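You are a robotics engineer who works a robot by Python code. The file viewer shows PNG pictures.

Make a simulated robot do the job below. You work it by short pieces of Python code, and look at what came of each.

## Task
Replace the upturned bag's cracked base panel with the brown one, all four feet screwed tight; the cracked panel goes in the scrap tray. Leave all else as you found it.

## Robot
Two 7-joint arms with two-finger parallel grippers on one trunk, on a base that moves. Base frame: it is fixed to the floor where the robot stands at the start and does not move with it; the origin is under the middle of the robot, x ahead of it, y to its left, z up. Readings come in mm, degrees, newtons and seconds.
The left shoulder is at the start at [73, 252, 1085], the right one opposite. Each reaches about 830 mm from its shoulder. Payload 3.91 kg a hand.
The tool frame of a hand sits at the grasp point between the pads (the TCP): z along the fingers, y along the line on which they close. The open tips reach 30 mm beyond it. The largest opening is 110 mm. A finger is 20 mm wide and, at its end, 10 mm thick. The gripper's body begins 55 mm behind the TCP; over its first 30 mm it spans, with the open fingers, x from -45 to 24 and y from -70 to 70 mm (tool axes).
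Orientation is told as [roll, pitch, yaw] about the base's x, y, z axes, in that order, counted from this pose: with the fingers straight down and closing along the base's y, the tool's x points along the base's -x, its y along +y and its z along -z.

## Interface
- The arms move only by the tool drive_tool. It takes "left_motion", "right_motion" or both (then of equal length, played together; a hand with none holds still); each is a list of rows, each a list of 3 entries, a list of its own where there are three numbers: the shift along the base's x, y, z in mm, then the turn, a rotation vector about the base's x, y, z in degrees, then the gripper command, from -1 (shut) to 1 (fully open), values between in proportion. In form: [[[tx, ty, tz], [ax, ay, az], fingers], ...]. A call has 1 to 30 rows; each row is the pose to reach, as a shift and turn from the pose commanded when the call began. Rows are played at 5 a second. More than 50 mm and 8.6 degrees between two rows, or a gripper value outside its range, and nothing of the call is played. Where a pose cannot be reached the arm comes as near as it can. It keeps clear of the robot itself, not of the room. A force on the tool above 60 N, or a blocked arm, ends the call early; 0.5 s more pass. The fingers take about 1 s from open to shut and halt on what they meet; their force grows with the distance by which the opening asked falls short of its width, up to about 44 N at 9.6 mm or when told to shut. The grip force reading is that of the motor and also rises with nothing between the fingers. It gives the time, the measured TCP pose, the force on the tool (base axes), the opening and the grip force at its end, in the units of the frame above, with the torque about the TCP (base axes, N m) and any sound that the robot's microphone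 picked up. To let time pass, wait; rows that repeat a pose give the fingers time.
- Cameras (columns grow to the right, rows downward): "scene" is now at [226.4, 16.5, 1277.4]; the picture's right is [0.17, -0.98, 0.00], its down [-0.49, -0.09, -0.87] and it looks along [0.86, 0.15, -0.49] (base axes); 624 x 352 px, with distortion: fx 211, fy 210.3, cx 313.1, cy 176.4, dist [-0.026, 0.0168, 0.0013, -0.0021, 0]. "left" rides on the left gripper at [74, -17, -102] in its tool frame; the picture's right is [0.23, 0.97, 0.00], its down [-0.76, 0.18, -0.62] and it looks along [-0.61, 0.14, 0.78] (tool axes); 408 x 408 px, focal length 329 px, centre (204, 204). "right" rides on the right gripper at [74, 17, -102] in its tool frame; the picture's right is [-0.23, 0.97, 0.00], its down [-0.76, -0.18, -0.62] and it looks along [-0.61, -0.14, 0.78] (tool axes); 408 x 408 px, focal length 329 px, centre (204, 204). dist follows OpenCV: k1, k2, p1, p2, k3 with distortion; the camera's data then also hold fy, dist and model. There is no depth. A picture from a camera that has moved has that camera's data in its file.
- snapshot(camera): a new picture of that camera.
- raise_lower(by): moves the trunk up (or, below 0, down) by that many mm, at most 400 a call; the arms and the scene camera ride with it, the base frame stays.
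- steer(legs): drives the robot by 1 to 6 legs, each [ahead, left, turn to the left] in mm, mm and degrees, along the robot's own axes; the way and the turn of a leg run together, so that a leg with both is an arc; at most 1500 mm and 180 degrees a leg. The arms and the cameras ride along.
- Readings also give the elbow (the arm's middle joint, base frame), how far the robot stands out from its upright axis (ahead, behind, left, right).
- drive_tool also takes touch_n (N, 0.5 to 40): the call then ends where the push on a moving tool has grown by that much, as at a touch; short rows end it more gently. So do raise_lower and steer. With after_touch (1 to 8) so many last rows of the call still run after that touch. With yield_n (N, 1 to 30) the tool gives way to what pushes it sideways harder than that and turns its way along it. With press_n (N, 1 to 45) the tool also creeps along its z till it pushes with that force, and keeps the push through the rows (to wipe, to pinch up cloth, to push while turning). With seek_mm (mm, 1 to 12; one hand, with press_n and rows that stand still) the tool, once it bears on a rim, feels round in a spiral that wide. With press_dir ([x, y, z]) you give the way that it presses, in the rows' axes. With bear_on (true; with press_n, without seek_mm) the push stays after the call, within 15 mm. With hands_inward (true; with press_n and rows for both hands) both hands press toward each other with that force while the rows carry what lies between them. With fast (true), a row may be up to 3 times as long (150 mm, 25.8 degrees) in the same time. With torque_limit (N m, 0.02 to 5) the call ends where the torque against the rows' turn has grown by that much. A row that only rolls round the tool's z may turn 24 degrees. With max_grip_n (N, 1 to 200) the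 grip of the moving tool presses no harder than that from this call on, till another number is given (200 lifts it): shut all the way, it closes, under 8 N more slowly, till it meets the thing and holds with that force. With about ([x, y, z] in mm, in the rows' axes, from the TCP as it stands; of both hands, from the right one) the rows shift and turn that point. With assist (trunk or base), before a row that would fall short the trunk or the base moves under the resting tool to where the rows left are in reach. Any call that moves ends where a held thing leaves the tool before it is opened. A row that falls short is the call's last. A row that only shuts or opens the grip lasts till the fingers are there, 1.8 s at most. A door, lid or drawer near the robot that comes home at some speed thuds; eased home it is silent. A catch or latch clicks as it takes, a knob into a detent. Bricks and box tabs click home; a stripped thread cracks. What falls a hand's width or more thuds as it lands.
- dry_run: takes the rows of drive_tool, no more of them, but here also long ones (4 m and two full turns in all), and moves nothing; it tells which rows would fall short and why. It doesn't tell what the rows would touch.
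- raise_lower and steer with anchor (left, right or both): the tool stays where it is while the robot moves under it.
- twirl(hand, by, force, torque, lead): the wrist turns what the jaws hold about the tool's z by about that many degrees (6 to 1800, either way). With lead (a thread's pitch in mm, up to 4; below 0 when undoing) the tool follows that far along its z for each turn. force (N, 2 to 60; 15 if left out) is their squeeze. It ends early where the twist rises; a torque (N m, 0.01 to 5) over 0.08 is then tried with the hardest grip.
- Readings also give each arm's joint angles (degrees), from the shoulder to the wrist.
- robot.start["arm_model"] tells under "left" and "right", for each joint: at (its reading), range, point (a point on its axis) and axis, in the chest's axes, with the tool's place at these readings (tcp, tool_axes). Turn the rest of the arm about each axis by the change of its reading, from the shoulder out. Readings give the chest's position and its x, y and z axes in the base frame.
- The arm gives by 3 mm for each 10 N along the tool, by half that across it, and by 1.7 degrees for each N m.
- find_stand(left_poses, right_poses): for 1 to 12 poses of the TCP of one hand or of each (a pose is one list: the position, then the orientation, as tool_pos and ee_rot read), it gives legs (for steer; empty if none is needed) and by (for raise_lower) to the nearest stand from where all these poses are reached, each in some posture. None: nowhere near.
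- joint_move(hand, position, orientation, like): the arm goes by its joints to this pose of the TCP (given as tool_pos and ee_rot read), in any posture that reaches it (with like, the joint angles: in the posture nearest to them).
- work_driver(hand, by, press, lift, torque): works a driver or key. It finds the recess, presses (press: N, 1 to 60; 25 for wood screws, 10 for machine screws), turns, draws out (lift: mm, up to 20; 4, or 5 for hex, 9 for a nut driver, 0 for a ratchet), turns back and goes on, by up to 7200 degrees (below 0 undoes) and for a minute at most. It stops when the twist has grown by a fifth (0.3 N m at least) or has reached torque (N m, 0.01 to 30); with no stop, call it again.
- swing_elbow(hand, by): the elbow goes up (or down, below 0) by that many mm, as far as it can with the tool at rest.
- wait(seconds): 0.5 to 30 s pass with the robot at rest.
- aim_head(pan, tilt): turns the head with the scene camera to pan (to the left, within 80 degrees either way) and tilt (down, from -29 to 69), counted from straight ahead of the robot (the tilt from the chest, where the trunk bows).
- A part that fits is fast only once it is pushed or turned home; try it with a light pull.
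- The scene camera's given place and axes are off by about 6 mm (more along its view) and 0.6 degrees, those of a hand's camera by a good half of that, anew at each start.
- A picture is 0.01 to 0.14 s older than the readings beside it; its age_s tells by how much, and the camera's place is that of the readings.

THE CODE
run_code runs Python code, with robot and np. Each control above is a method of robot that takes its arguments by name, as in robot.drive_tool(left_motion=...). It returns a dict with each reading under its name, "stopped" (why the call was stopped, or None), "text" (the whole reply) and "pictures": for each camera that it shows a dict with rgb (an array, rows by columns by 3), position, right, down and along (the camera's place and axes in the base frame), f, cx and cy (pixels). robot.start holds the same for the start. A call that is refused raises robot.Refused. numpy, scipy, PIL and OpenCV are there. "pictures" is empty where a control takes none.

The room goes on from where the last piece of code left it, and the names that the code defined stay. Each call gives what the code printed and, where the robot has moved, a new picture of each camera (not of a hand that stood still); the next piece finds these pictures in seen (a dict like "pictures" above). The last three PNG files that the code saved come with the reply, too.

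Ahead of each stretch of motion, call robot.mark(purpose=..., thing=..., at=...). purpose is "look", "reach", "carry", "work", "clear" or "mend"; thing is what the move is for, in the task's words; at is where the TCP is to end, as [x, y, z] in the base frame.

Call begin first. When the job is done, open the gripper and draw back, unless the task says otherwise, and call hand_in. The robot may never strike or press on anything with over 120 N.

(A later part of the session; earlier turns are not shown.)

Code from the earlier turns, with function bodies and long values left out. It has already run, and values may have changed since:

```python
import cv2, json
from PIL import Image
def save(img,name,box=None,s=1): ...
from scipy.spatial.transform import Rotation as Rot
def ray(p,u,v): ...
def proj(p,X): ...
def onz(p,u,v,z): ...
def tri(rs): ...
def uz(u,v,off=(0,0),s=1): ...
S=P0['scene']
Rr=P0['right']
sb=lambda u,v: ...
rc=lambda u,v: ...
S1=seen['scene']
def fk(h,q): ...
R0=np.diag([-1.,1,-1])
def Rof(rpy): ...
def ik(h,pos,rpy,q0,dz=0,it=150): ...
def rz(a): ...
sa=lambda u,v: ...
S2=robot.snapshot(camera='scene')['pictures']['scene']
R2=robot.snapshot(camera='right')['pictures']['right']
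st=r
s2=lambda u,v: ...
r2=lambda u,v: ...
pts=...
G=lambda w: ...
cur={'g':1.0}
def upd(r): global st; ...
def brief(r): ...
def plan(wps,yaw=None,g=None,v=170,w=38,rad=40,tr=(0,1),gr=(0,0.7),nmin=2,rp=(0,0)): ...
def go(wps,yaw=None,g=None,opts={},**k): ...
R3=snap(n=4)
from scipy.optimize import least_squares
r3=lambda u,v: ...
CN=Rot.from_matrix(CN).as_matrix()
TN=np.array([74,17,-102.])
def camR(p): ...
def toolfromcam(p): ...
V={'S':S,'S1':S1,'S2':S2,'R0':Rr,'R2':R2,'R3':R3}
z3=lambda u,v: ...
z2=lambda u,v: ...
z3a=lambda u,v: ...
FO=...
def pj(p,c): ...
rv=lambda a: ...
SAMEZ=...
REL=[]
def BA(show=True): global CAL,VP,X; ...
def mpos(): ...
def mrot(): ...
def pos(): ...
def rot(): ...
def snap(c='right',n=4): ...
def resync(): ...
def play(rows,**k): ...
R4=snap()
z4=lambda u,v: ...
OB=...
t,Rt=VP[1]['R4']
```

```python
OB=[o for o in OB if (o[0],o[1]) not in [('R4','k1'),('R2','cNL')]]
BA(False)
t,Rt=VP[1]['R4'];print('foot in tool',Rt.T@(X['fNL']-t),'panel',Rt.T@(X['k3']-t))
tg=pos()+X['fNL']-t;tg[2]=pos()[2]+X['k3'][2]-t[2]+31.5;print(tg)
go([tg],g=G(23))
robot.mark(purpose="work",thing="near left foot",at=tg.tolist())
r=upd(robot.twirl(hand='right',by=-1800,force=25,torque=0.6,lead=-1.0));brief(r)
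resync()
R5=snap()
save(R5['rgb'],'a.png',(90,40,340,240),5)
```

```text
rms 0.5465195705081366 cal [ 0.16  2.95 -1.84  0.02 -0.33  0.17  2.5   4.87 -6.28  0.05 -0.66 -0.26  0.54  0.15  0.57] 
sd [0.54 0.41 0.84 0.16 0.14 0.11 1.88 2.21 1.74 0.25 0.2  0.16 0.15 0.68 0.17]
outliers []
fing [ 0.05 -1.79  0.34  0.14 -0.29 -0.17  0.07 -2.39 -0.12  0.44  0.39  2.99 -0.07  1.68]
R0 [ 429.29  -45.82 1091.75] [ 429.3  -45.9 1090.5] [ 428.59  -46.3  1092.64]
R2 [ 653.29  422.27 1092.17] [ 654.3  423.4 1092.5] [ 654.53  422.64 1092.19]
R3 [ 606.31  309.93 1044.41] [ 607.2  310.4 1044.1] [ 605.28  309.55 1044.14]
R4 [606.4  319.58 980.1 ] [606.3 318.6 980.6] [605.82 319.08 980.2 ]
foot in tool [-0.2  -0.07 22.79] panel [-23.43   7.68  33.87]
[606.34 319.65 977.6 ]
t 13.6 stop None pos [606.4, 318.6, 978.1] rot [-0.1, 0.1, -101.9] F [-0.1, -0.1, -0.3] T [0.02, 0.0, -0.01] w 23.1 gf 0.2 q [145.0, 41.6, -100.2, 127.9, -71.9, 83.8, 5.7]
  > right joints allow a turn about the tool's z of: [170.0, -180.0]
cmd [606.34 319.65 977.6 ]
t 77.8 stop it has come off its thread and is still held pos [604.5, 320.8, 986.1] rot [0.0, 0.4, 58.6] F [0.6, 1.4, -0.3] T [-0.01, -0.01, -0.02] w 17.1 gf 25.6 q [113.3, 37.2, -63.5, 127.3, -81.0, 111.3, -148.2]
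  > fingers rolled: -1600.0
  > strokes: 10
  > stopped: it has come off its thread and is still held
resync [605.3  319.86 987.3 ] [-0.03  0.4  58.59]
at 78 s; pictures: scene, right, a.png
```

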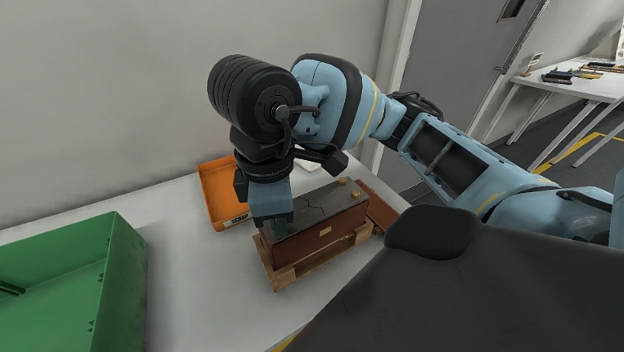

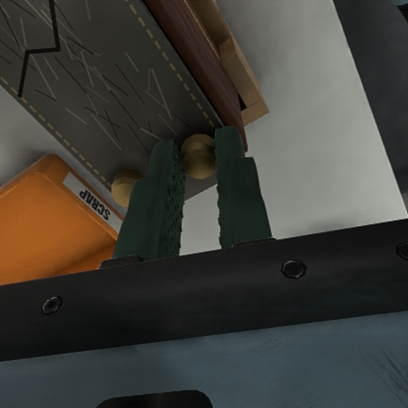

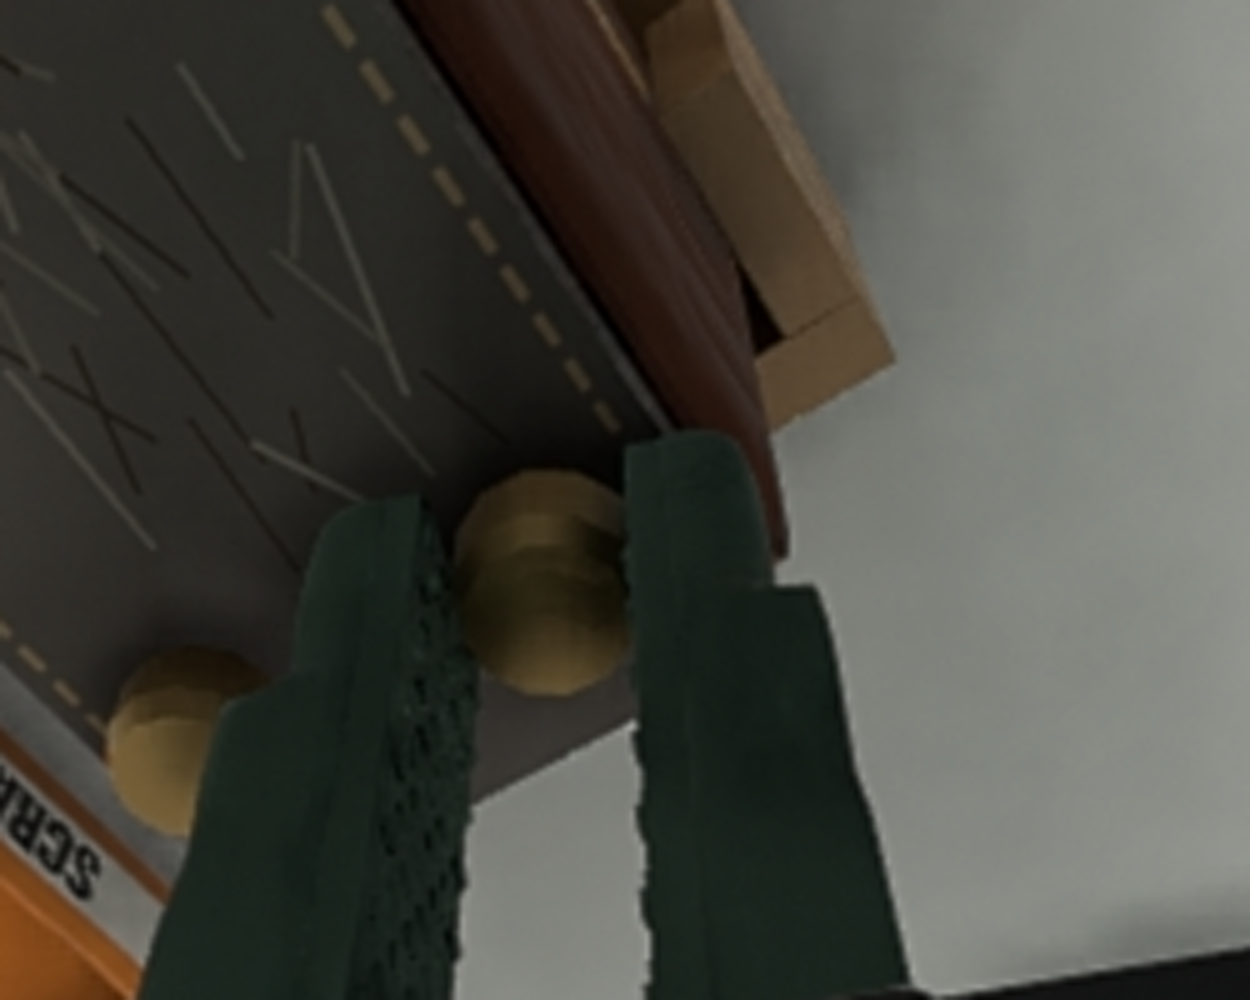

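```python
z5=lambda u,v:uz(u,v,(90,40),5)
V['R5']=R5
for n,a in [('k3',(343,372)),('k4',(303,143)),('k2',(155,549))]: OB.append(('R5',n,z5(*a),.5))
OB+=[('R5','k5',z5(408,394),.4),('R4','k5',z4(579,828),.4),('R3','k5',z3a(700,72),.5),('R5','k6',z5(242,159),.4),('R4','k6',z4(626,1048),.4),('R3','k6',z3a(755,348),.4),('R5','k7',z5(272,317),.4),('R4','k7',z4(675,932),.4),('R3','k7',z3a(803,202),.4)]
OB+=[('R5','crT',z5(895,360),.4),('R4','crT',(135.7,30.5),3)]
OB=[o for o in OB if o[1]!='crT']
SAMEZ[0]+=['k5','k6','k7']
BA()
def cray(p,u,v,tool=None):
    o,d=ray(p,u+.5,v+.5);dc=camR(p).T@d
    if 'dist' in p:
        Rm=camR(p);return p['position']+Rm@CAL['x'][6:9],Rm@rv(CAL['x'][9:12])@dc
    t,Rt=tool if tool is not None else (p['cmd'],p['cmdR'])
    return t+Rt@CAL['T'],Rt@CAL['C']@dc
def conz(p,u,v,z,tool=None):
    o,d=cray(p,u,v,tool);return o+d*(z-o[2])/d[2]
def cproj(p,Xs,tool=None):
    Xs=np.atleast_2d(Xs)
    if 'dist' in p:
        Rm=camR(p);return pj(p,(Xs-p['position']-Rm@CAL['x'][6:9])@(Rm@rv(CAL['x'][9:12])))
    t,Rt=tool if tool is not None else (p['cmd'],p['cmdR'])
    return pj(p,(Xs-t-Rt@CAL['T'])@(Rt@CAL['C']))
for n in ['dNL','dNR','dFR','dFL','trayFL','trayFR','tabFR']:
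    print(n,*tri([cray(p,*f(*x)) for p,f,x in zip([S,S1,S2],[sb,sa,s2],pts[n]) if x]))
```

```text
rms 0.5360236877231956 cal [ 0.22  2.91 -1.86  0.01 -0.32  0.17  2.48  4.86 -6.49  0.05 -0.67 -0.27  0.55  0.16  0.58] 
sd [0.52 0.4  0.83 0.16 0.13 0.11 1.87 2.19 1.64 0.24 0.2  0.16 0.14 0.68 0.17]
outliers []
fing [ 0.1  -1.82  0.4   0.16 -0.27 -0.14  0.07 -2.33 -0.09  0.43  0.42  3.02  0.03  1.67]
cFL [667.89 332.8  946.35] [0.47 0.46 1.06]
cFR [623.74 125.79 946.41] [1.53 1.23 1.06]
cNL [598.24 347.45 946.33] [0.44 0.43 1.05]
cNR [554.27 141.18 946.41] [1.31 1.15 1.06]
crBL [583.14 367.58 804.15] [1.76 1.42 2.75]
crBR [532.72 125.85 806.19] [1.34 1.09 2.41]
fFL [649.53 310.45 957.4 ] [0.43 0.52 1.09]
fFR [616.62 153.66 957.43] [1.45 1.2  1.12]
fNL [606.25 319.59 957.43] [0.41 0.49 1.08]
fNR [573.73 162.73 957.46] [1.32 1.15 1.12]
hFL [661.67  59.1  824.31] [0.91 0.91 1.55]
hFR [654.47  16.2  824.24] [1.36 1.06 1.56]
hNL [504.31  87.64 824.35] [0.79 0.85 1.54]
hNR [496.75  44.23 824.24] [0.87 0.88 1.56]
k1 [617.75 306.51 946.44] [0.43 0.5  1.06]
k2 [636.61 294.53 946.51] [0.45 0.49 1.05]
k3 [609.07 295.58 946.64] [0.41 0.48 1.04]
k4 [595.82 280.33 946.36] [0.41 0.5  1.05]
k5 [606.62 301.53 946.32] [0.41 0.47 1.03]
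k6 [600.67 277.42 946.34] [0.4  0.5  1.05]
k7 [609.75 287.94 946.36] [0.4  0.48 1.04]
pFL [689.59  68.3  824.19] [0.93 0.93 1.55]
pFR [675.7   -2.16 824.25] [1.37 1.05 1.56]
pNL [481.39 105.24 824.11] [0.78 0.86 1.54]
pNR [468.79  35.03 824.25] [0.84 0.9  1.56]
sF [663.63 328.2  946.4 ] [0.46 0.46 1.06]
sN [600.12 341.41 946.46] [0.42 0.43 1.05]
sN3 [598.07 331.11 946.41] [0.43 0.46 1.06]
trayFL [1045.96  346.48  839.97] [6.1  2.41 4.33]
R0 [ 429.27  -45.79 1091.75] [ 429.3  -45.9 1090.5] [ 428.59  -46.3  1092.64]
R2 [ 653.22  422.33 1092.13] [ 654.3  423.4 1092.5] [ 654.53  422.64 1092.19]
R3 [ 606.19  310.04 1044.42] [ 607.2  310.4 1044.1] [ 605.28  309.55 1044.14]
R4 [606.29 319.66 980.1 ] [606.3 318.6 980.6] [605.82 319.08 980.2 ]
R5 [605.58 319.61 987.33] [604.5 320.8 986.1] [606.1  318.93 988.5 ]
dNL [809.19  78.63 819.52] [1.35, 2.25, 0.99]
dNR [821.01 -28.45 814.3 ] [1.74, 0.4, 1.84]
dFR [919.89 -26.97 808.58] [8.97, 6.07, 3.04]
dFL [912.91  82.22 817.24] [0.53, 1.8, 1.27]
trayFL [1042.9   345.95  841.3 ] [0.89, 0.57, 0.45]
trayFR [1021.2   222.95  840.76] [0.92, 0.3, 1.06]
tabFR [ 967.05 -142.69  790.05] [19.42, 8.64, 10.84]
at 78 s; pictures: none, as the robot has not moved
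```

```python
cur['p']=VP[1]['R5'][0].copy();cur['g']=-1.0
p=pos()
rows=plan([[p[0],p[1],1035],[720,190,1020],[880,14,930],[880,14,880]],yaw=-90,tr=(0.04,0.95),rad=25)
d=robot.dry_run(right_motion=rows)['text'];print(len(rows),d)
if 'every row' in d:
    robot.mark(purpose="carry",thing="first foot to the dish",at=[880,14,840])
    play(rows)
    R6=snap();S6=snap('scene')
    save(R6['rgb'],'a.png',(0,0,408,280),3.5);save(S6['rgb'],'b.png',(240,110,380,250),8)
```

```text
27 every row is in reach
t 83.7 stop None pos [879.8, 14.4, 878.1] rot [0.3, -0.1, -89.9] F [-0.7, -0.3, 0.2] T [-0.01, 0.01, 0.02] w 17.0 gf 44.1 q [117.6, 40.3, -86.4, 44.3, -92.9, 89.2, -86.3]
  > right joints allow a turn about the tool's z of: [260.0, -80.0]
cmd [880.  14. 880.]
at 84 s; pictures: scene, right, a.png, b.png
```

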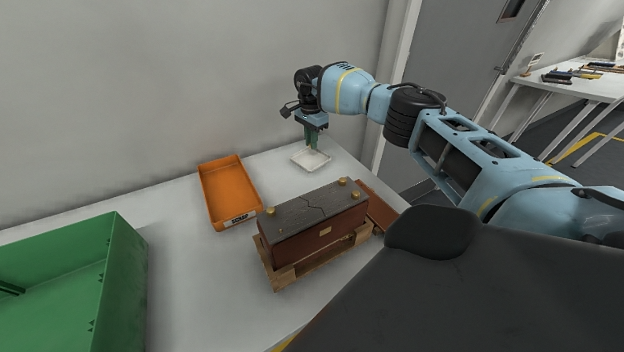

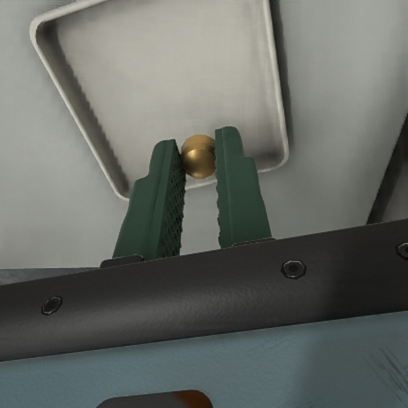

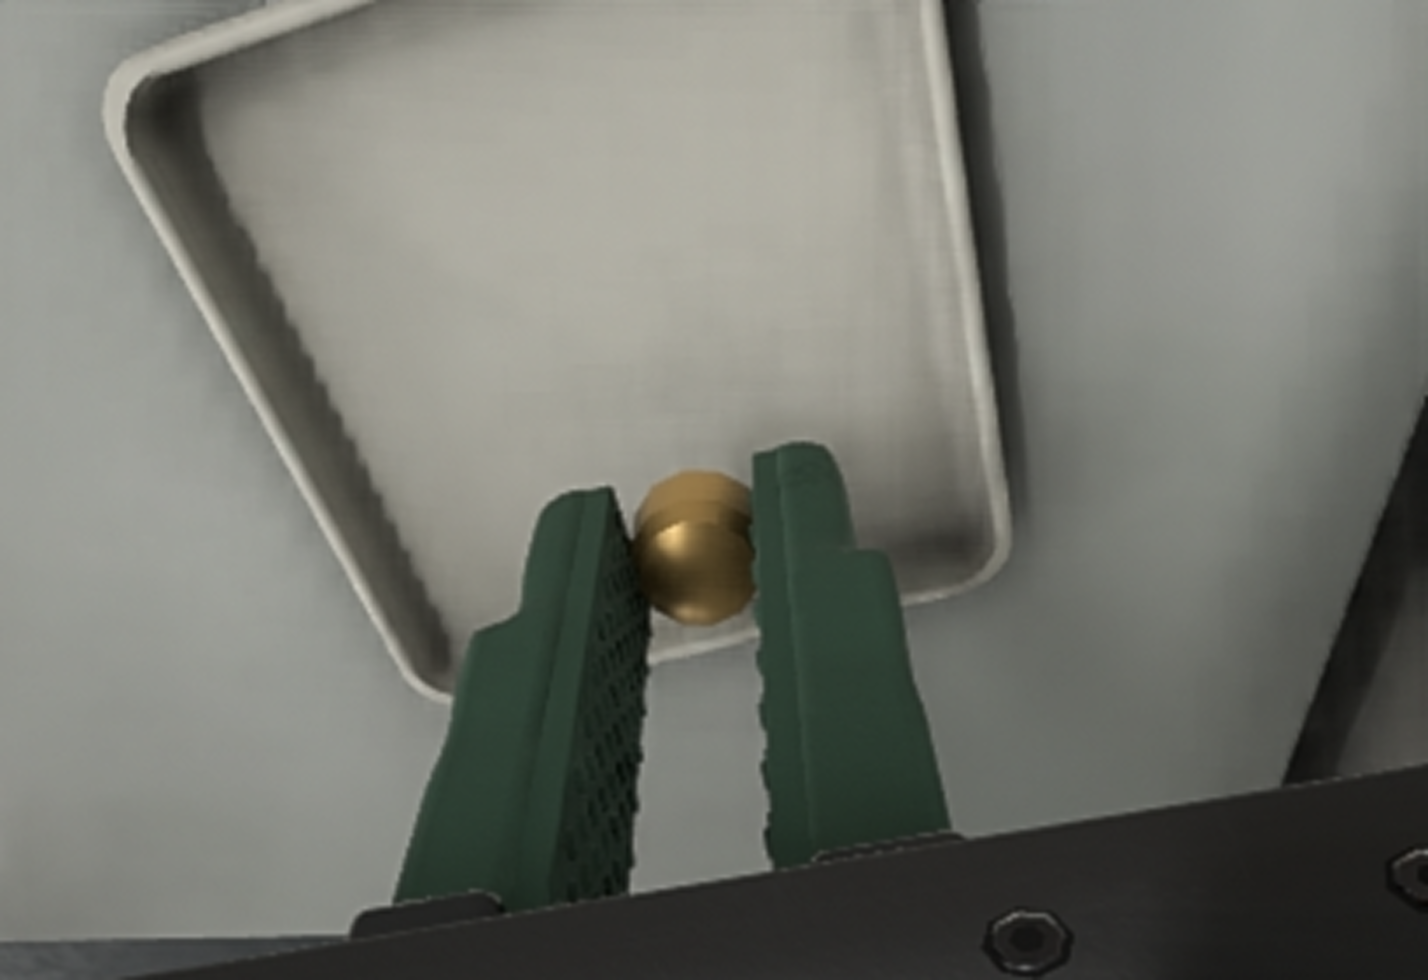

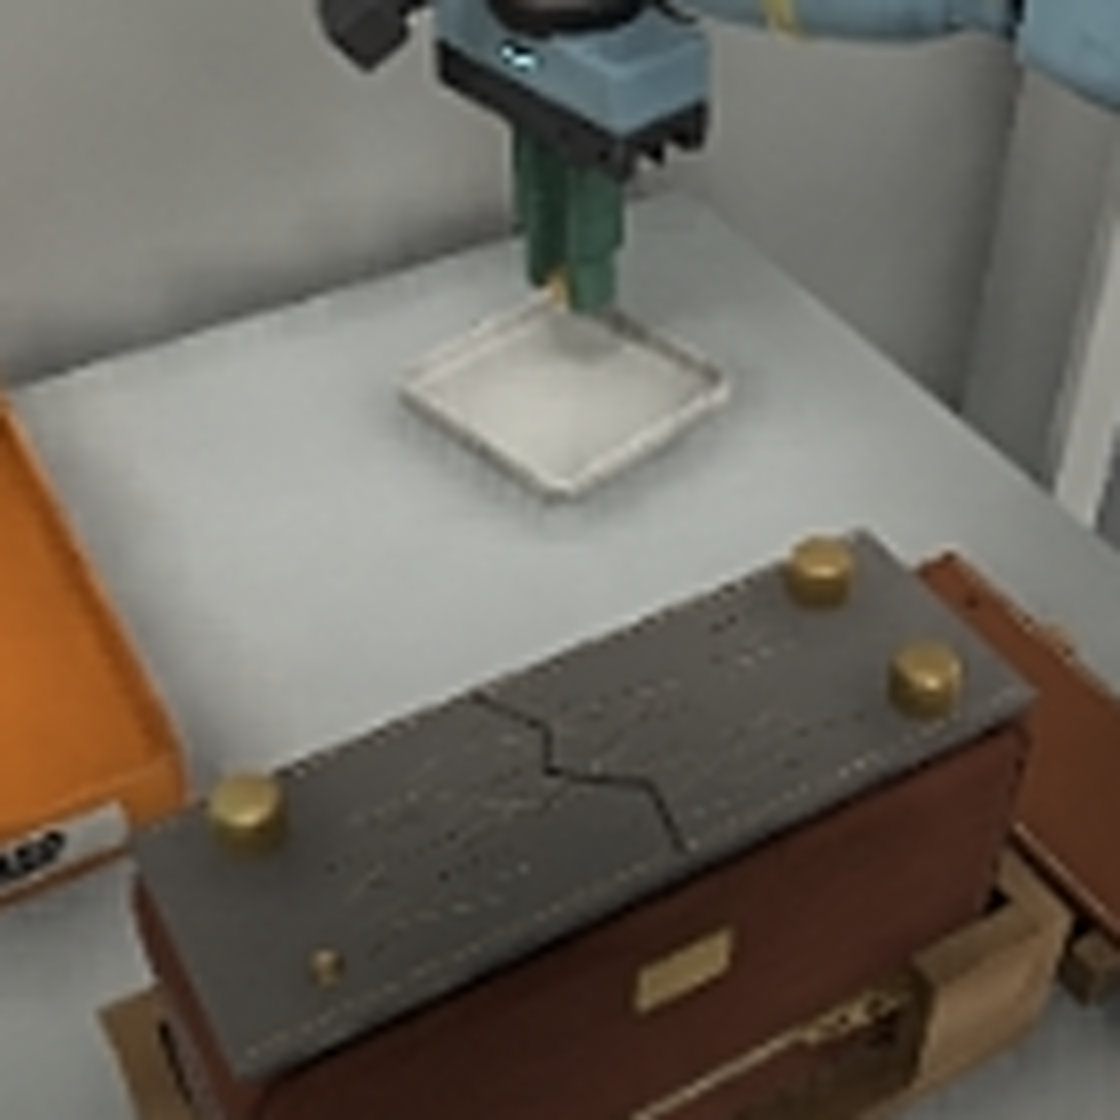

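```python
z6=lambda u,v:uz(u,v,(240,110),8)
print(toolfromcam(R6)[0])
for n,a,b in [('NL',(122,80),(553,487)),('NR',(425,690),(726,383)),('FR',(993,572),(557,293))]:
    print(n,*tri([cray(R6,*r3(*a)),cray(S6,*z6(*b))]),conz(R6,*r3(*a),817))
def circ(c,r,n=60): 
    a=np.linspace(0,2*np.pi,n);return np.array(c)+np.c_[r*np.cos(a),r*np.sin(a),0*a]
def over(p,name,box,s,curves,tool=None,gain=1.0):
    img=cv2.resize(np.clip(p['rgb'][box[1]:box[3],box[0]:box[2]]*gain,0,255).astype(np.uint8),None,fx=s,fy=s,interpolation=cv2.INTER_CUBIC)
    cols=[(255,0,0),(0,255,255),(255,255,0),(255,0,255)]
    for i,c in enumerate(curves):
        uv=(cproj(p,c,tool)-box[:2]+.5)*s-.5
        for q in uv: cv2.circle(img,(int(round(q[0])),int(round(q[1]))),1,cols[i%4],-1)
    Image.fromarray(img).save(name)
c=R6['cmd']
over(R6,'a.png',(160,115,240,195),12,[circ(c-[0,0,31],9),circ(c-[0,0,20],7.7)])
over(R4,'b.png',(160,95,330,195),8,[circ([*X['fNL'][:2],946.4],9),circ(X['fNL'],7.7),circ([*X['fFL'][:2],946.4],9),circ(X['fFL'],7.7)],VP[1]['R4'],1.5)
```

```text
[879.41  12.33 879.06]
NL [816.48  77.56 812.66] [0.09, 0.09] [818.65  77.91 817.  ]
NR [817.98 -24.22 814.86] [0.86, 0.86] [818.62 -23.81 817.  ]
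FR [922.61 -19.96 813.68] [4.03, 4.03] [921.48 -22.45 817.  ]
at 84 s; pictures: a.png, b.png
```

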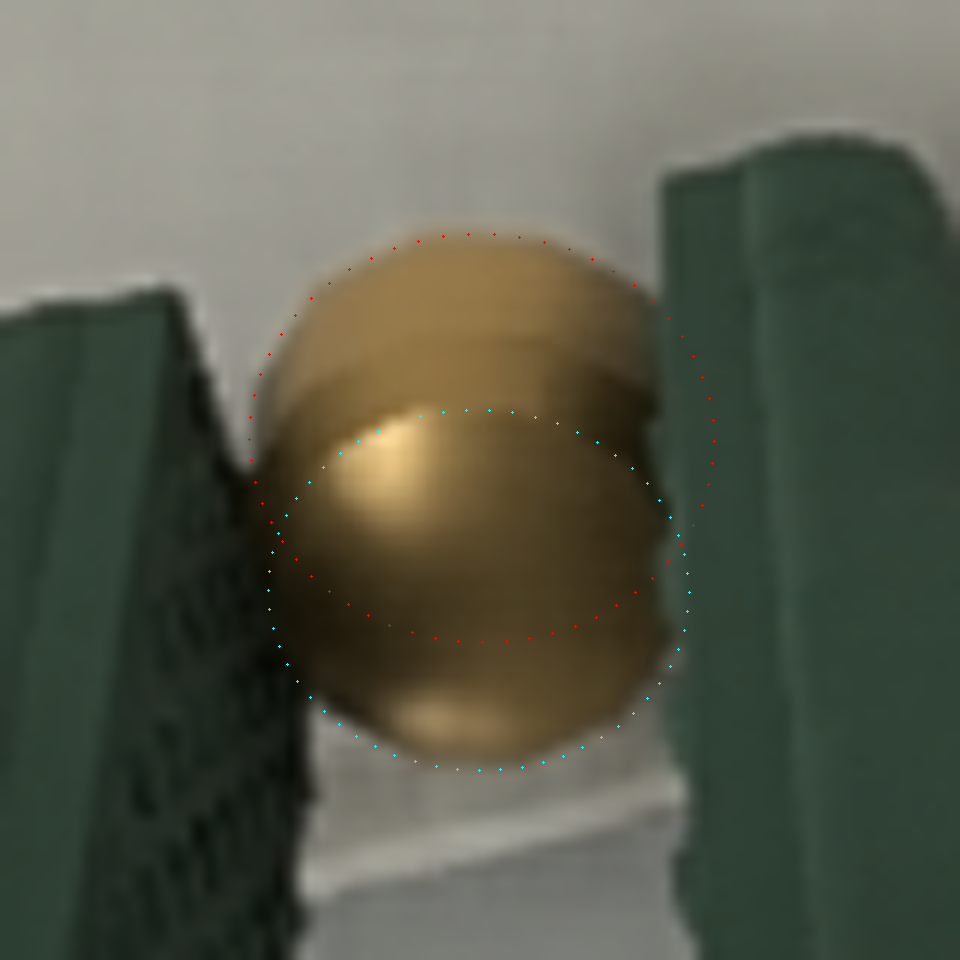

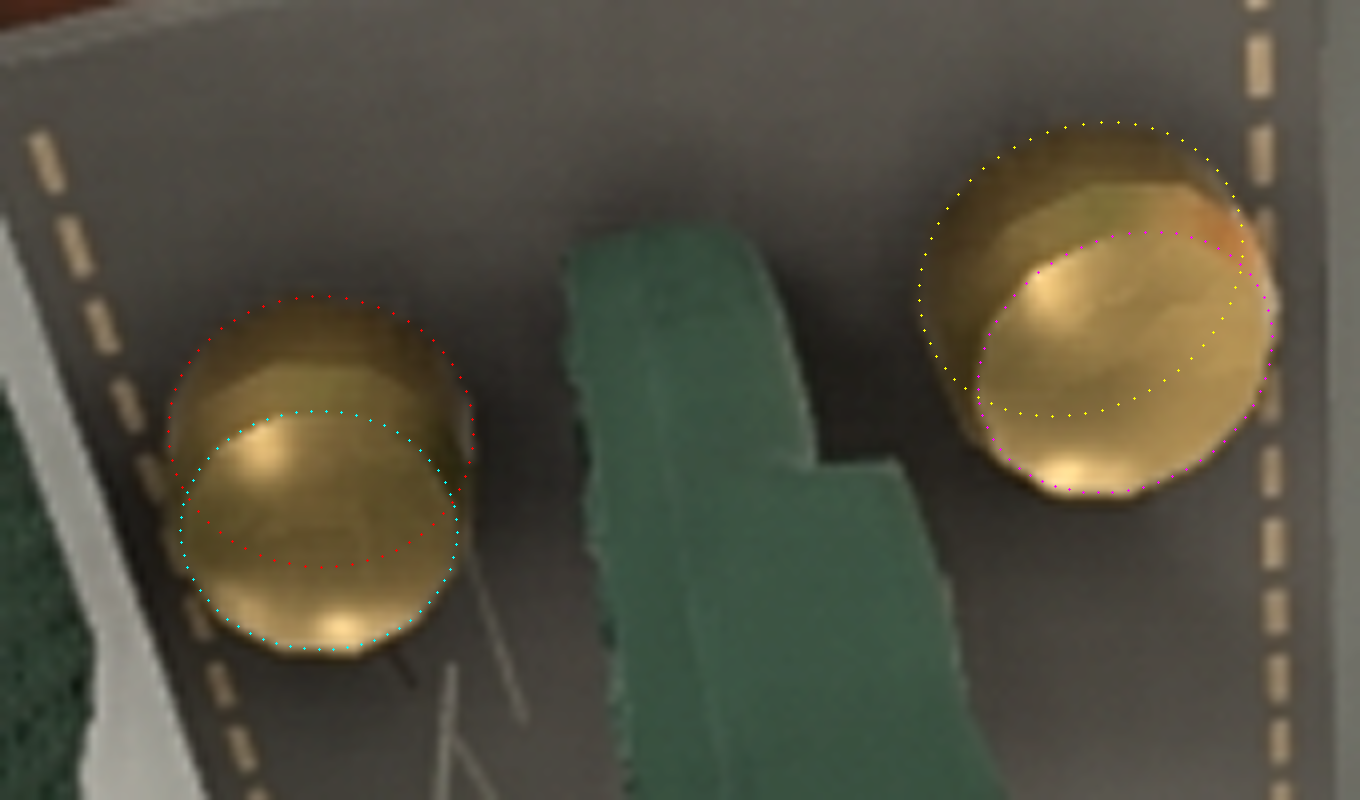

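```python
def down_touch(xy,z_fast,z_end,n=3.0,step=1.2):
    p=pos();rows=[]
    d=np.array([xy[0]-p[0],xy[1]-p[1],z_fast-p[2]]);k=int(np.ceil(np.linalg.norm(d)/4.8))
    for i in range(1,k+1):
        f=min(1,1.5*i/k);rows.append([[d[0]*f,d[1]*f,d[2]*i/k],[0,0,0],cur['g']])
    z=z_fast
    while z>z_end+1e-6 and len(rows)<30:
        z=max(z_end,z-step);rows.append([[d[0],d[1],z-p[2]],[0,0,0],cur['g']])
    return play(rows,touch_n=n)
r=down_touch((884,12),846,830)
```

```text
t 88.0 stop stopped in row 19 (right hand): the force on the tool changed by as much as was asked; the commanded pose now lies on the row's line, as far along as the tool got pos [881.0, 12.0, 835.3] rot [0.3, -0.1, -89.9] F [-0.5, 1.1, -0.2] T [0.0, 0.01, -0.01] w 17.0 gf 43.9 q [113.5, 38.2, -86.4, 39.6, -93.0, 84.9, -88.8]
  > right joints allow a turn about the tool's z of: [260.0, -80.0]
  > stopped in row 19 (right hand): the force on the tool changed by as much as was asked; the commanded pose now lies on the row's line, as far along as the tool got
resync [882.44  11.24 836.09] [  0.29  -0.07 -89.88]
at 88 s; pictures: scene, right
```

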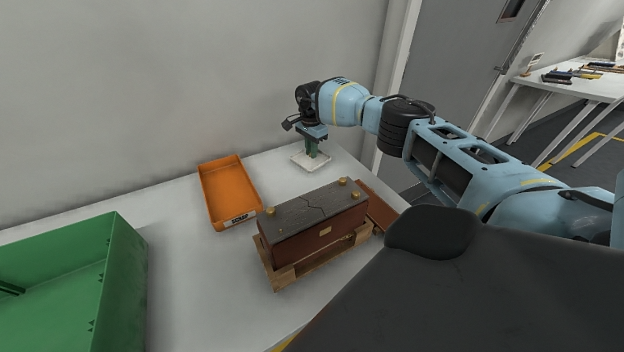

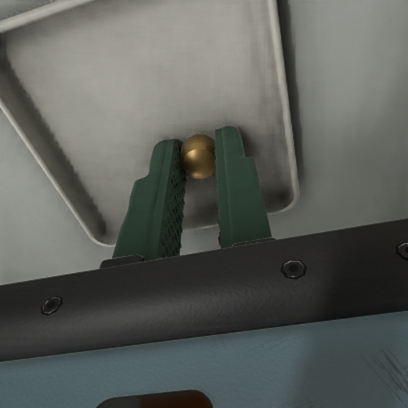

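```python
def play(rows,**k):
    p0=pos();R0_=rot()
    r=upd(robot.drive_tool(right_motion=rows,**k));cur['g']=rows[-1][2];brief(r)
    if r['stopped'] or 'press_n' in k or 'yield_n' in k:
        resync()
        if 'touch_n' in k and 'as much as was asked' in str(r['stopped']):
            cur['p'][:2]=(p0+rows[-1][0])[:2];cur['R']=Rot.from_rotvec(rows[-1][1],degrees=True)*R0_
    else:
        cur['p']=p0+rows[-1][0];cur['R']=Rot.from_rotvec(rows[-1][1],degrees=True)*R0_
    print('cmd',cur['p']);return r
cur['p'][:2]=[884,12];cur['R']=Rot.from_euler('z',-90,degrees=True)
SPOT=[pos()]
def grip(g,n=1,**k): return play([[[0,0,0],[0,0,0],g]]*n,**k)
robot.mark(purpose="clear",thing="first foot",at=[884,12,870])
grip(G(27))
F={k:X['f'+k][:2].copy() for k in ('NL','FL','NR','FR')}
def dish_to_foot(k,yaw=-110,z=980):
    p=pos();f=F[k];mid=p[:2]*.45+f*.55
    rows=plan([[p[0],p[1],890],[*mid,1015],[*f,1025],[*f,z]],yaw=yaw,tr=(0.08,0.85),rad=30,v=190)
    d=robot.dry_run(right_motion=rows)['text'];print(len(rows),d);assert 'every row' in d
    return play(rows)
robot.mark(purpose="reach",thing="far left foot",at=[*F['FL'],977.6])
dish_to_foot('FL')
R7=snap()
def footover(p,ks,name='a.png',box=(150,105,250,205),s=9):
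    cs=[]
    for k in ks: cs+=[circ([*F[k],946.4],9),circ([*F[k],957.4],7.7)]
    over(p,name,box,s,cs,gain=1.5)
footover(R7,['FL'],box=(60,90,280,220),s=6)
```

```text
t 88.5 stop None pos [881.1, 12.2, 835.3] rot [0.3, -0.1, -89.9] F [-0.2, -0.7, 0.3] T [0.0, 0.0, 0.0] w 26.7 gf 0.1 q [113.5, 38.2, -86.4, 39.7, -93.0, 84.9, -88.7]
  > right_mean force: [-0.74, -0.15, -0.21]
  > right joints allow a turn about the tool's z of: [260.0, -80.0]
cmd [884.    12.   836.09]
17 every row is in reach
t 92.3 stop None pos [648.4, 309.5, 977.7] rot [-0.1, -0.1, -109.8] F [-0.2, 0.2, 0.4] T [-0.04, -0.01, 0.01] w 26.7 gf 0.0 q [126.5, 41.5, -81.8, 119.8, -80.0, 98.2, 9.1]
  > right joints allow a turn about the tool's z of: [160.0, -180.0]
cmd [649.53 310.45 980.  ]
at 92 s; pictures: scene, right, a.png
```

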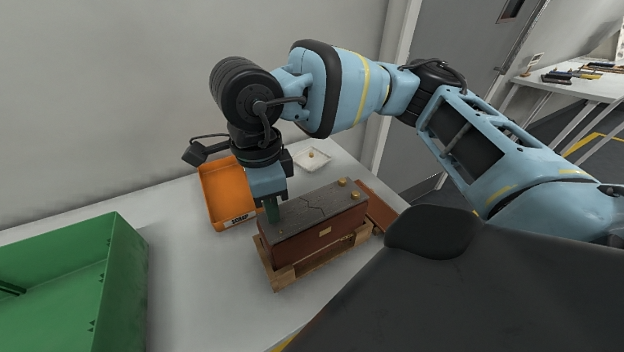

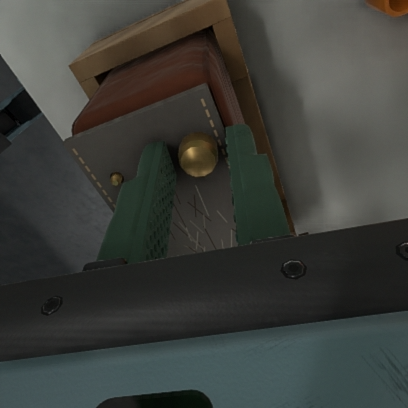

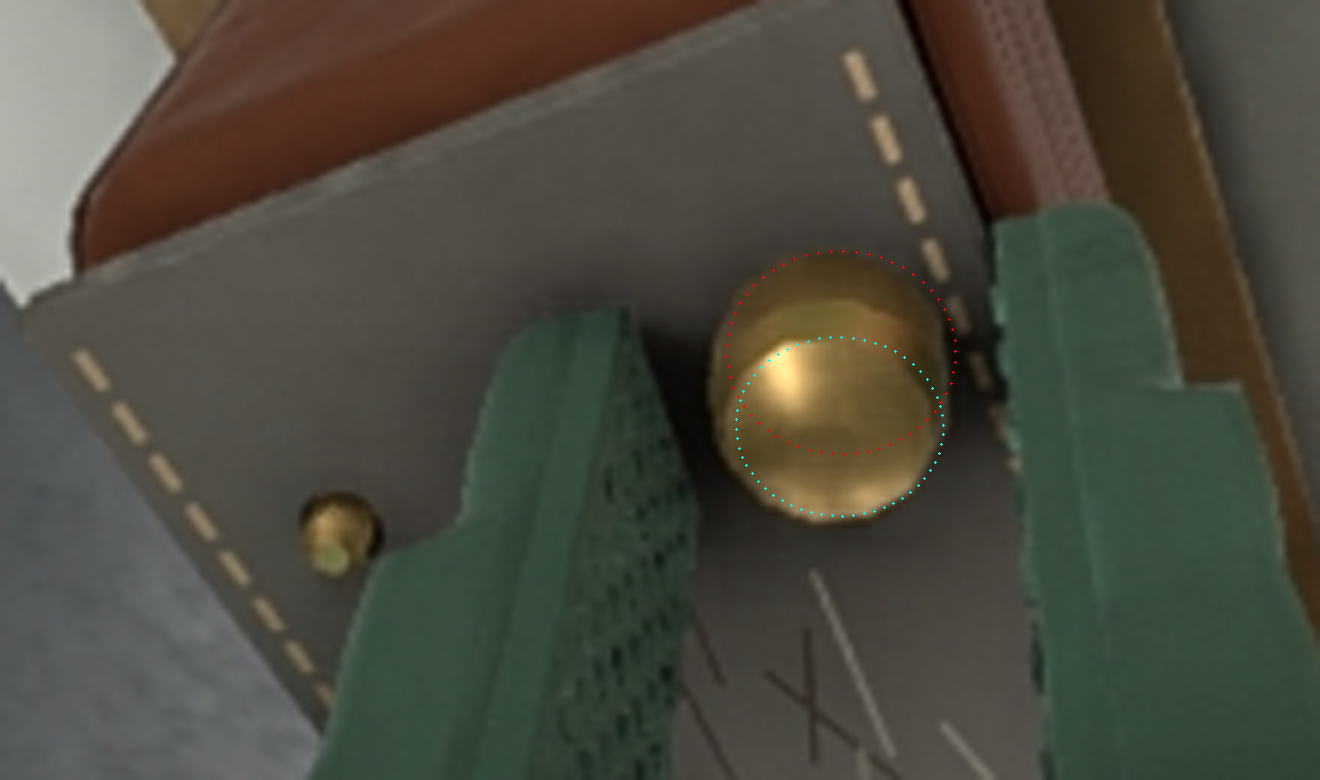

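```python
def locate(p,obs,rot_sd=.1):
    t0,Rt=toolfromcam(p);Rt=Rot.from_matrix([Rt,Rof(p['tr']),p['cmdR']]).mean().as_matrix()
    P=np.array([o[0] for o in obs]);U=np.array([o[1] for o in obs])
    f=lambda x:np.r_[((cproj(p,P,(x[:3],rv(x[3:])@Rt))-U)/.4).ravel(),x[3:]/rot_sd,(x[:3]-(t0+p['tp'])/2)/1.5]
    so=least_squares(f,np.r_[t0,0,0,0]);print('true',so.x[:3],'cmd',p['cmd'],'read',p['tp'],'cam',t0,'res',(so.fun[:-6]*.4).round(1))
    return so.x[:3],rv(so.x[3:])@Rt
z7=lambda u,v:uz(u,v,(60,90),6)
t,Rt=locate(R7,[(X[n],z7(*a)) for n,a in [('cNL',(19,318)),('sN',(92,372)),('sF',(859,74)),('sN3',(166,474)),('fFL',(831,431)),('k2',(813,571))]])
o,d=cray(R7,*z7(333,558),(t,Rt));print('stud tip',tri([(o,d),(np.r_[F['NL'],0],np.array([0,0,1.]))]))
print(conz(R7,*z7(299,528),946.4,(t,Rt)),conz(R7,*z7(384,528),946.4,(t,Rt)))
```

```text
true [649.72 309.7  979.02] cmd [649.53 310.45 980.  ] read [648.4 309.5 977.7] cam [649.33 308.91 979.95] res [-0.5  0.7 -0.1 -0.5  0.2  0.1  0.5 -0.   0.1 -0.2 -0.2 -0.1]
stud tip (array([606.33, 319.45, 950.77]), [0.16, 0.16])
[603.25 321.36 946.4 ] [609.18 317.49 946.4 ]
at 92 s; pictures: none, as the robot has not moved
```

```python
cur['p']=t.copy()
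def undo(k,name):
    robot.mark(purpose="work",thing=name,at=[*F[k],987])
    r=upd(robot.twirl(hand='right',by=-1800,force=25,torque=0.6,lead=-1.0));brief(r);resync()
    if 'still held' in str(r['stopped']): cur['g']=-1.0
    return r
go([[649.3,310.4,977.6]],g=G(23))
r=undo('FL','far left foot')
def heldover(p,name='a.png'):
    c=p['cmd'];Rt=p['cmdR']
    over(p,name,(160,115,240,195),9,[circ([0,0,31],9)@Rt.T+c,circ([0,0,20],7.7)@Rt.T+c],gain=1.5)
R8=snap();heldover(R8)
```

```text
t 93.0 stop None pos [649.5, 310.1, 977.5] rot [0.0, -0.1, -109.9] F [0.4, -0.9, 1.1] T [-0.03, -0.06, 0.02] w 24.0 gf 0.6 q [126.4, 41.4, -81.9, 120.0, -80.2, 98.1, 9.3]
  > right joints allow a turn about the tool's z of: [160.0, -180.0]
cmd [649.3 310.4 977.6]
t 153.7 stop None pos [648.8, 313.2, 982.4] rot [-0.1, -0.7, 50.2] F [0.0, 0.4, -1.2] T [-0.03, 0.0, 0.0] w 27.8 gf 0.1 q [108.8, 36.3, -60.2, 120.0, -87.6, 113.9, -148.6]
  > right_mean force: [-0.04, 0.28, -0.57]
  > fingers rolled: -1420.0
  > strokes: 9
resync [648.78 312.3  983.47] [-0.11 -0.62 50.17]
at 154 s; pictures: scene, right, a.png
```

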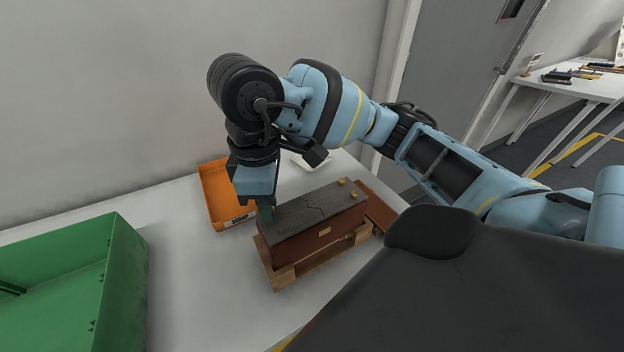

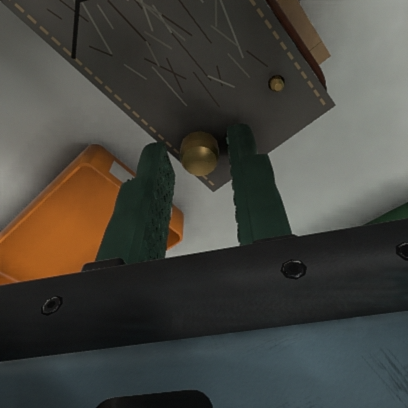

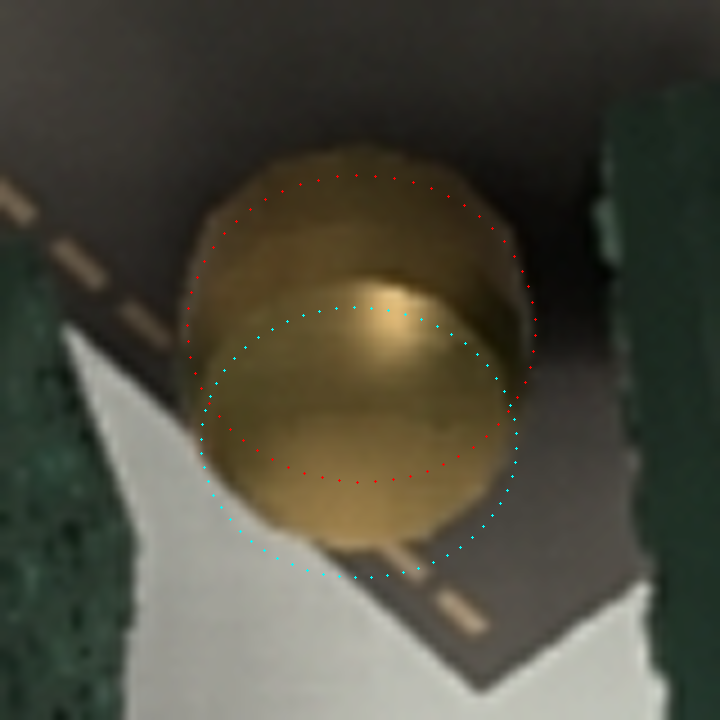

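```python
save(np.clip(R8['rgb']*1.6,0,255).astype(np.uint8),'a.png',(110,0,350,200),5)
```

```text
at 154 s; pictures: a.png
```

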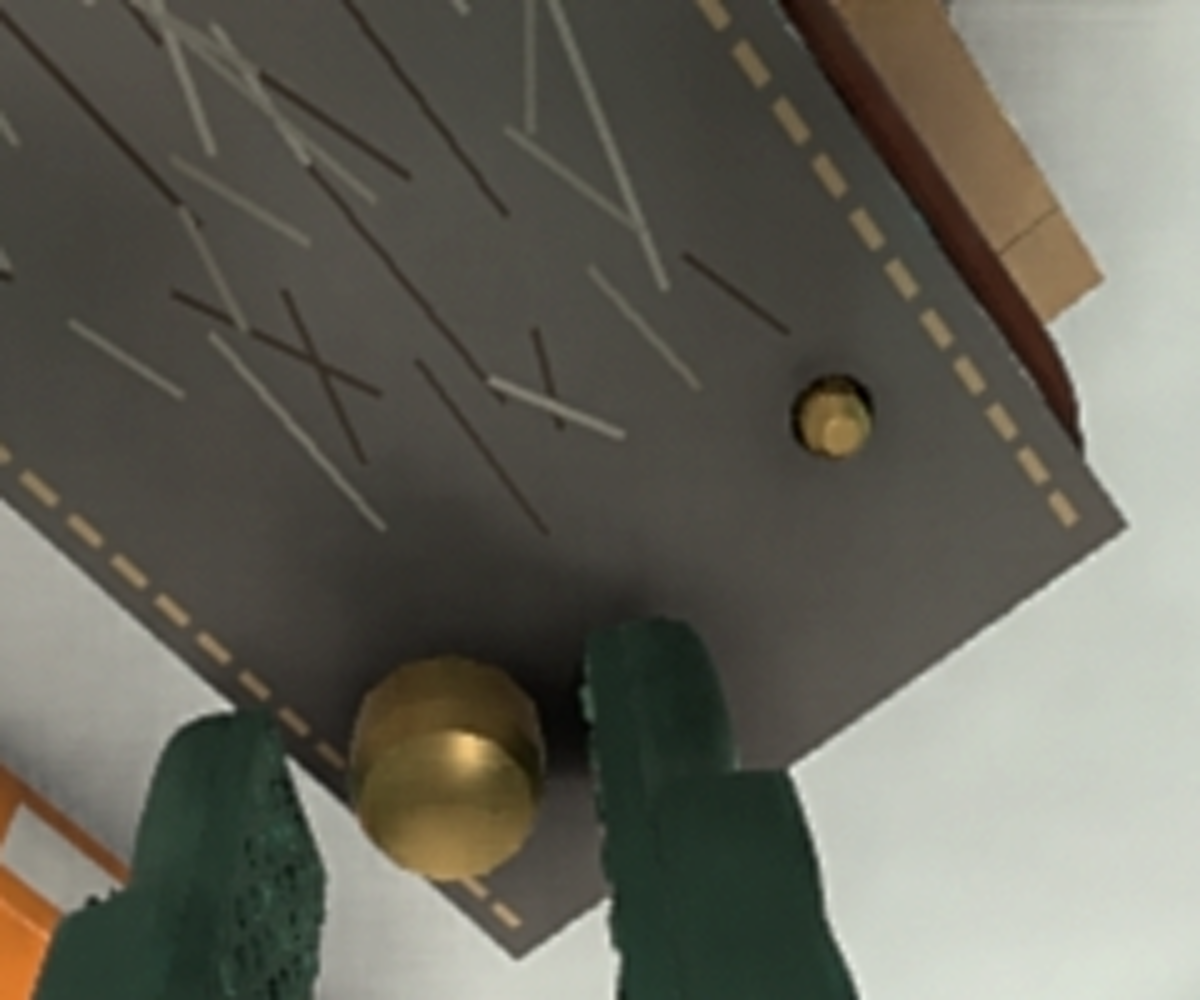

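```python
z8=lambda u,v:uz(u,v,(110,0),5)
t,Rt=locate(R8,[(X[n],z8(*a)) for n,a in [('cNL',(1129,523)),('cFL',(518,962)),('sN',(1064,508)),('sF',(506,915)),('k1',(625,436)),('k2',(385,529)),('k3',(591,267)),('k5',(665,290)),('k7',(507,216))]])
print(Rot.from_matrix(Rt@R0).as_euler('xyz',degrees=True))
for k,a in (('FL',(446,808)),('NL',(837,438))):
    print(tri([cray(R8,*z8(*a),(t,Rt)),(np.r_[F[k],0],np.array([0,0,1.]))]))
```

```text
true [649.24 310.82 983.03] cmd [648.78 312.3  983.47] read [648.8 313.2 982.4] cam [648.76 311.4  984.54] res [-0.6  1.7 -0.6 -0.2 -0.   0.3 -0.3 -0.2  0.3 -0.1 -0.1 -0.2  0.   0.1  0.5 -0.6  0.4 -0.7]
[-0.03 -0.63 49.75]
(array([649.47, 310.54, 960.85]), [0.11, 0.11])
(array([606.46, 319.5 , 950.55]), [0.23, 0.23])
at 154 s; pictures: none, as the robot has not moved
```

```python
cur['p']=t.copy()
def roll_by(dyaw,p=None,g=None):
    y0=rot().as_euler('xyz',degrees=True)[2];s=np.sign(dyaw)
    d=(np.array(p)-pos()).tolist() if p is not None else [0,0,0]
    n=int(np.ceil((abs(dyaw)-8)/22));ys=[y0+8*s]+list(y0+8*s+(dyaw-8*s)*np.arange(1,n+1)/n)
    return play([[d,(Rot.from_euler('z',y,degrees=True)*rot().inv()).as_rotvec(degrees=True).tolist(),cur['g'] if g is None else g] for y in ys])
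cur['g']=G(27.8)
roll_by(-160,[649.5,310.5,981.3])
r=undo('FL','far left foot')
R8=snap();heldover(R8)
```

```text
t 155.9 stop None pos [649.2, 312.6, 980.6] rot [-0.2, -0.1, -109.8] F [0.0, 0.6, 0.4] T [-0.01, 0.0, -0.01] w 27.8 gf 0.1 q [129.7, 41.4, -85.8, 119.6, -78.7, 95.5, 8.8]
  > right joints allow a turn about the tool's z of: [170.0, -180.0]
cmd [649.5 310.5 981.3]
t 162.1 stop it has come off its thread and is still held pos [650.4, 312.3, 984.6] rot [0.0, 0.0, 50.1] F [-0.3, 0.8, 0.7] T [0.01, -0.01, 0.04] w 17.0 gf 25.7 q [121.2, 40.1, -74.6, 119.2, -81.6, 103.3, -149.9]
  > fingers rolled: -160.0
  > strokes: 2
  > stopped: it has come off its thread and is still held
resync [650.12 312.07 985.63] [ 0.07  0.04 50.1 ]
at 162 s; pictures: scene, right, a.png
```

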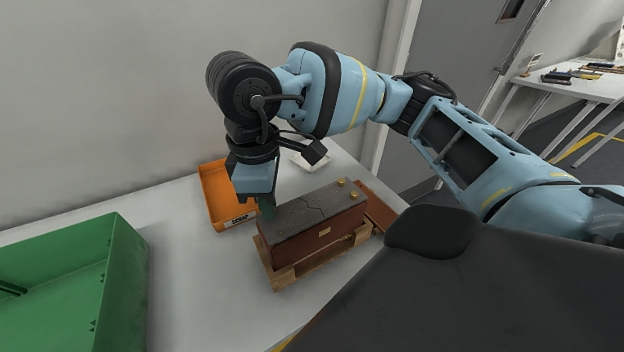

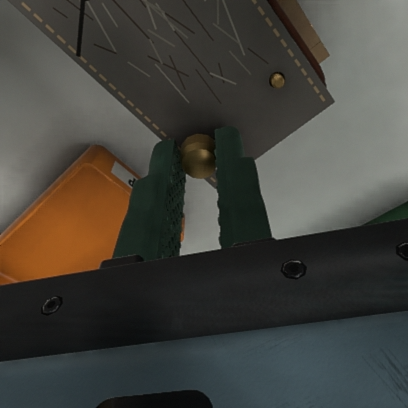

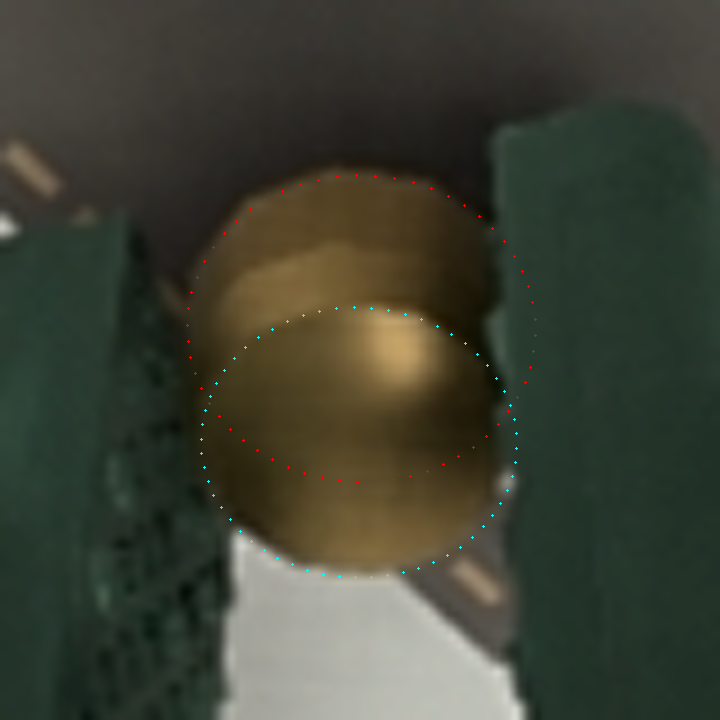

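```python
def foot_to_dish(xy,name):
    p=pos();xy=np.array(xy,float);mid=p[:2]*.6+xy*.4
    rows=plan([[p[0],p[1],1030],[*mid,1018],[*xy,900],[*xy,848]],yaw=-90,tr=(0.04,0.88),rad=25,w=40)
    d=robot.dry_run(right_motion=rows)['text'];print(len(rows),d);assert 'every row' in d
    robot.mark(purpose="carry",thing=name+" to the dish",at=[*xy,836])
    r=play(rows);assert not r['stopped']
    r=down_touch(xy,843,829);assert 'as much as' in str(r['stopped'])
    SPOT.append(pos());return snap()
D2=foot_to_dish((884,48),'second foot')
save(D2['rgb'],'b.png',(0,0,408,280),2)
assert pos()[2]<839
robot.mark(purpose="clear",thing="second foot",at=[884,48,870])
grip(G(29))
robot.mark(purpose="reach",thing="far right foot",at=[*F['FR'],977.6])
dish_to_foot('FR',yaw=-125,z=981)
R9=snap();footover(R9,['FR','NR'],box=(40,60,300,260),s=5)
```

```text
27 every row is in reach
t 167.8 stop None pos [883.5, 47.7, 848.3] rot [0.2, -0.3, -90.0] F [0.0, 0.4, 0.2] T [-0.02, -0.01, -0.04] w 16.5 gf 44.3 q [115.4, 38.3, -89.9, 46.8, -91.1, 84.9, -81.4]
  > right joints allow a turn about the tool's z of: [250.0, -90.0]
cmd [884.  48. 848.]
t 171.0 stop stopped in row 13 (right hand): the force on the tool changed by as much as was asked; the commanded pose now lies on the row's line, as far along as the tool got pos [882.9, 48.4, 834.9] rot [0.2, -0.2, -90.0] F [1.0, 0.2, 0.2] T [0.01, 0.01, -0.01] w 16.5 gf 44.1 q [114.0, 37.9, -89.9, 46.2, -91.2, 83.5, -81.7]
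  > right joints allow a turn about the tool's z of: [250.0, -90.0]
  > stopped in row 13 (right hand): the force on the tool changed by as much as was asked; the commanded pose now lies on the row's line, as far along as the tool got
resync [883.83  48.22 834.74] [  0.24  -0.2  -90.01]
cmd [884.    48.   834.74]
t 171.5 stop None pos [882.9, 48.4, 834.9] rot [0.1, -0.2, -90.0] F [-0.2, 0.2, 0.3] T [-0.01, 0.01, 0.0] w 28.8 gf 0.0 q [114.0, 37.9, -89.9, 46.2, -91.2, 83.5, -81.7]
  > right_mean force: [-0.24, -0.17, 0.25]
  > right joints allow a turn about the tool's z of: [250.0, -90.0]
cmd [884.    48.   834.74]
14 every row is in reach
t 174.7 stop None pos [615.8, 154.5, 979.8] rot [0.0, -0.1, -124.9] F [0.1, 0.1, 0.2] T [0.04, 0.01, -0.02] w 28.8 gf 0.1 q [129.1, 70.5, -83.7, 128.1, -78.8, 99.6, 3.5]
  > right joints allow a turn about the tool's z of: [170.0, -170.0]
cmd [616.62 153.66 981.  ]
at 175 s; pictures: scene, right, b.png, a.png
```

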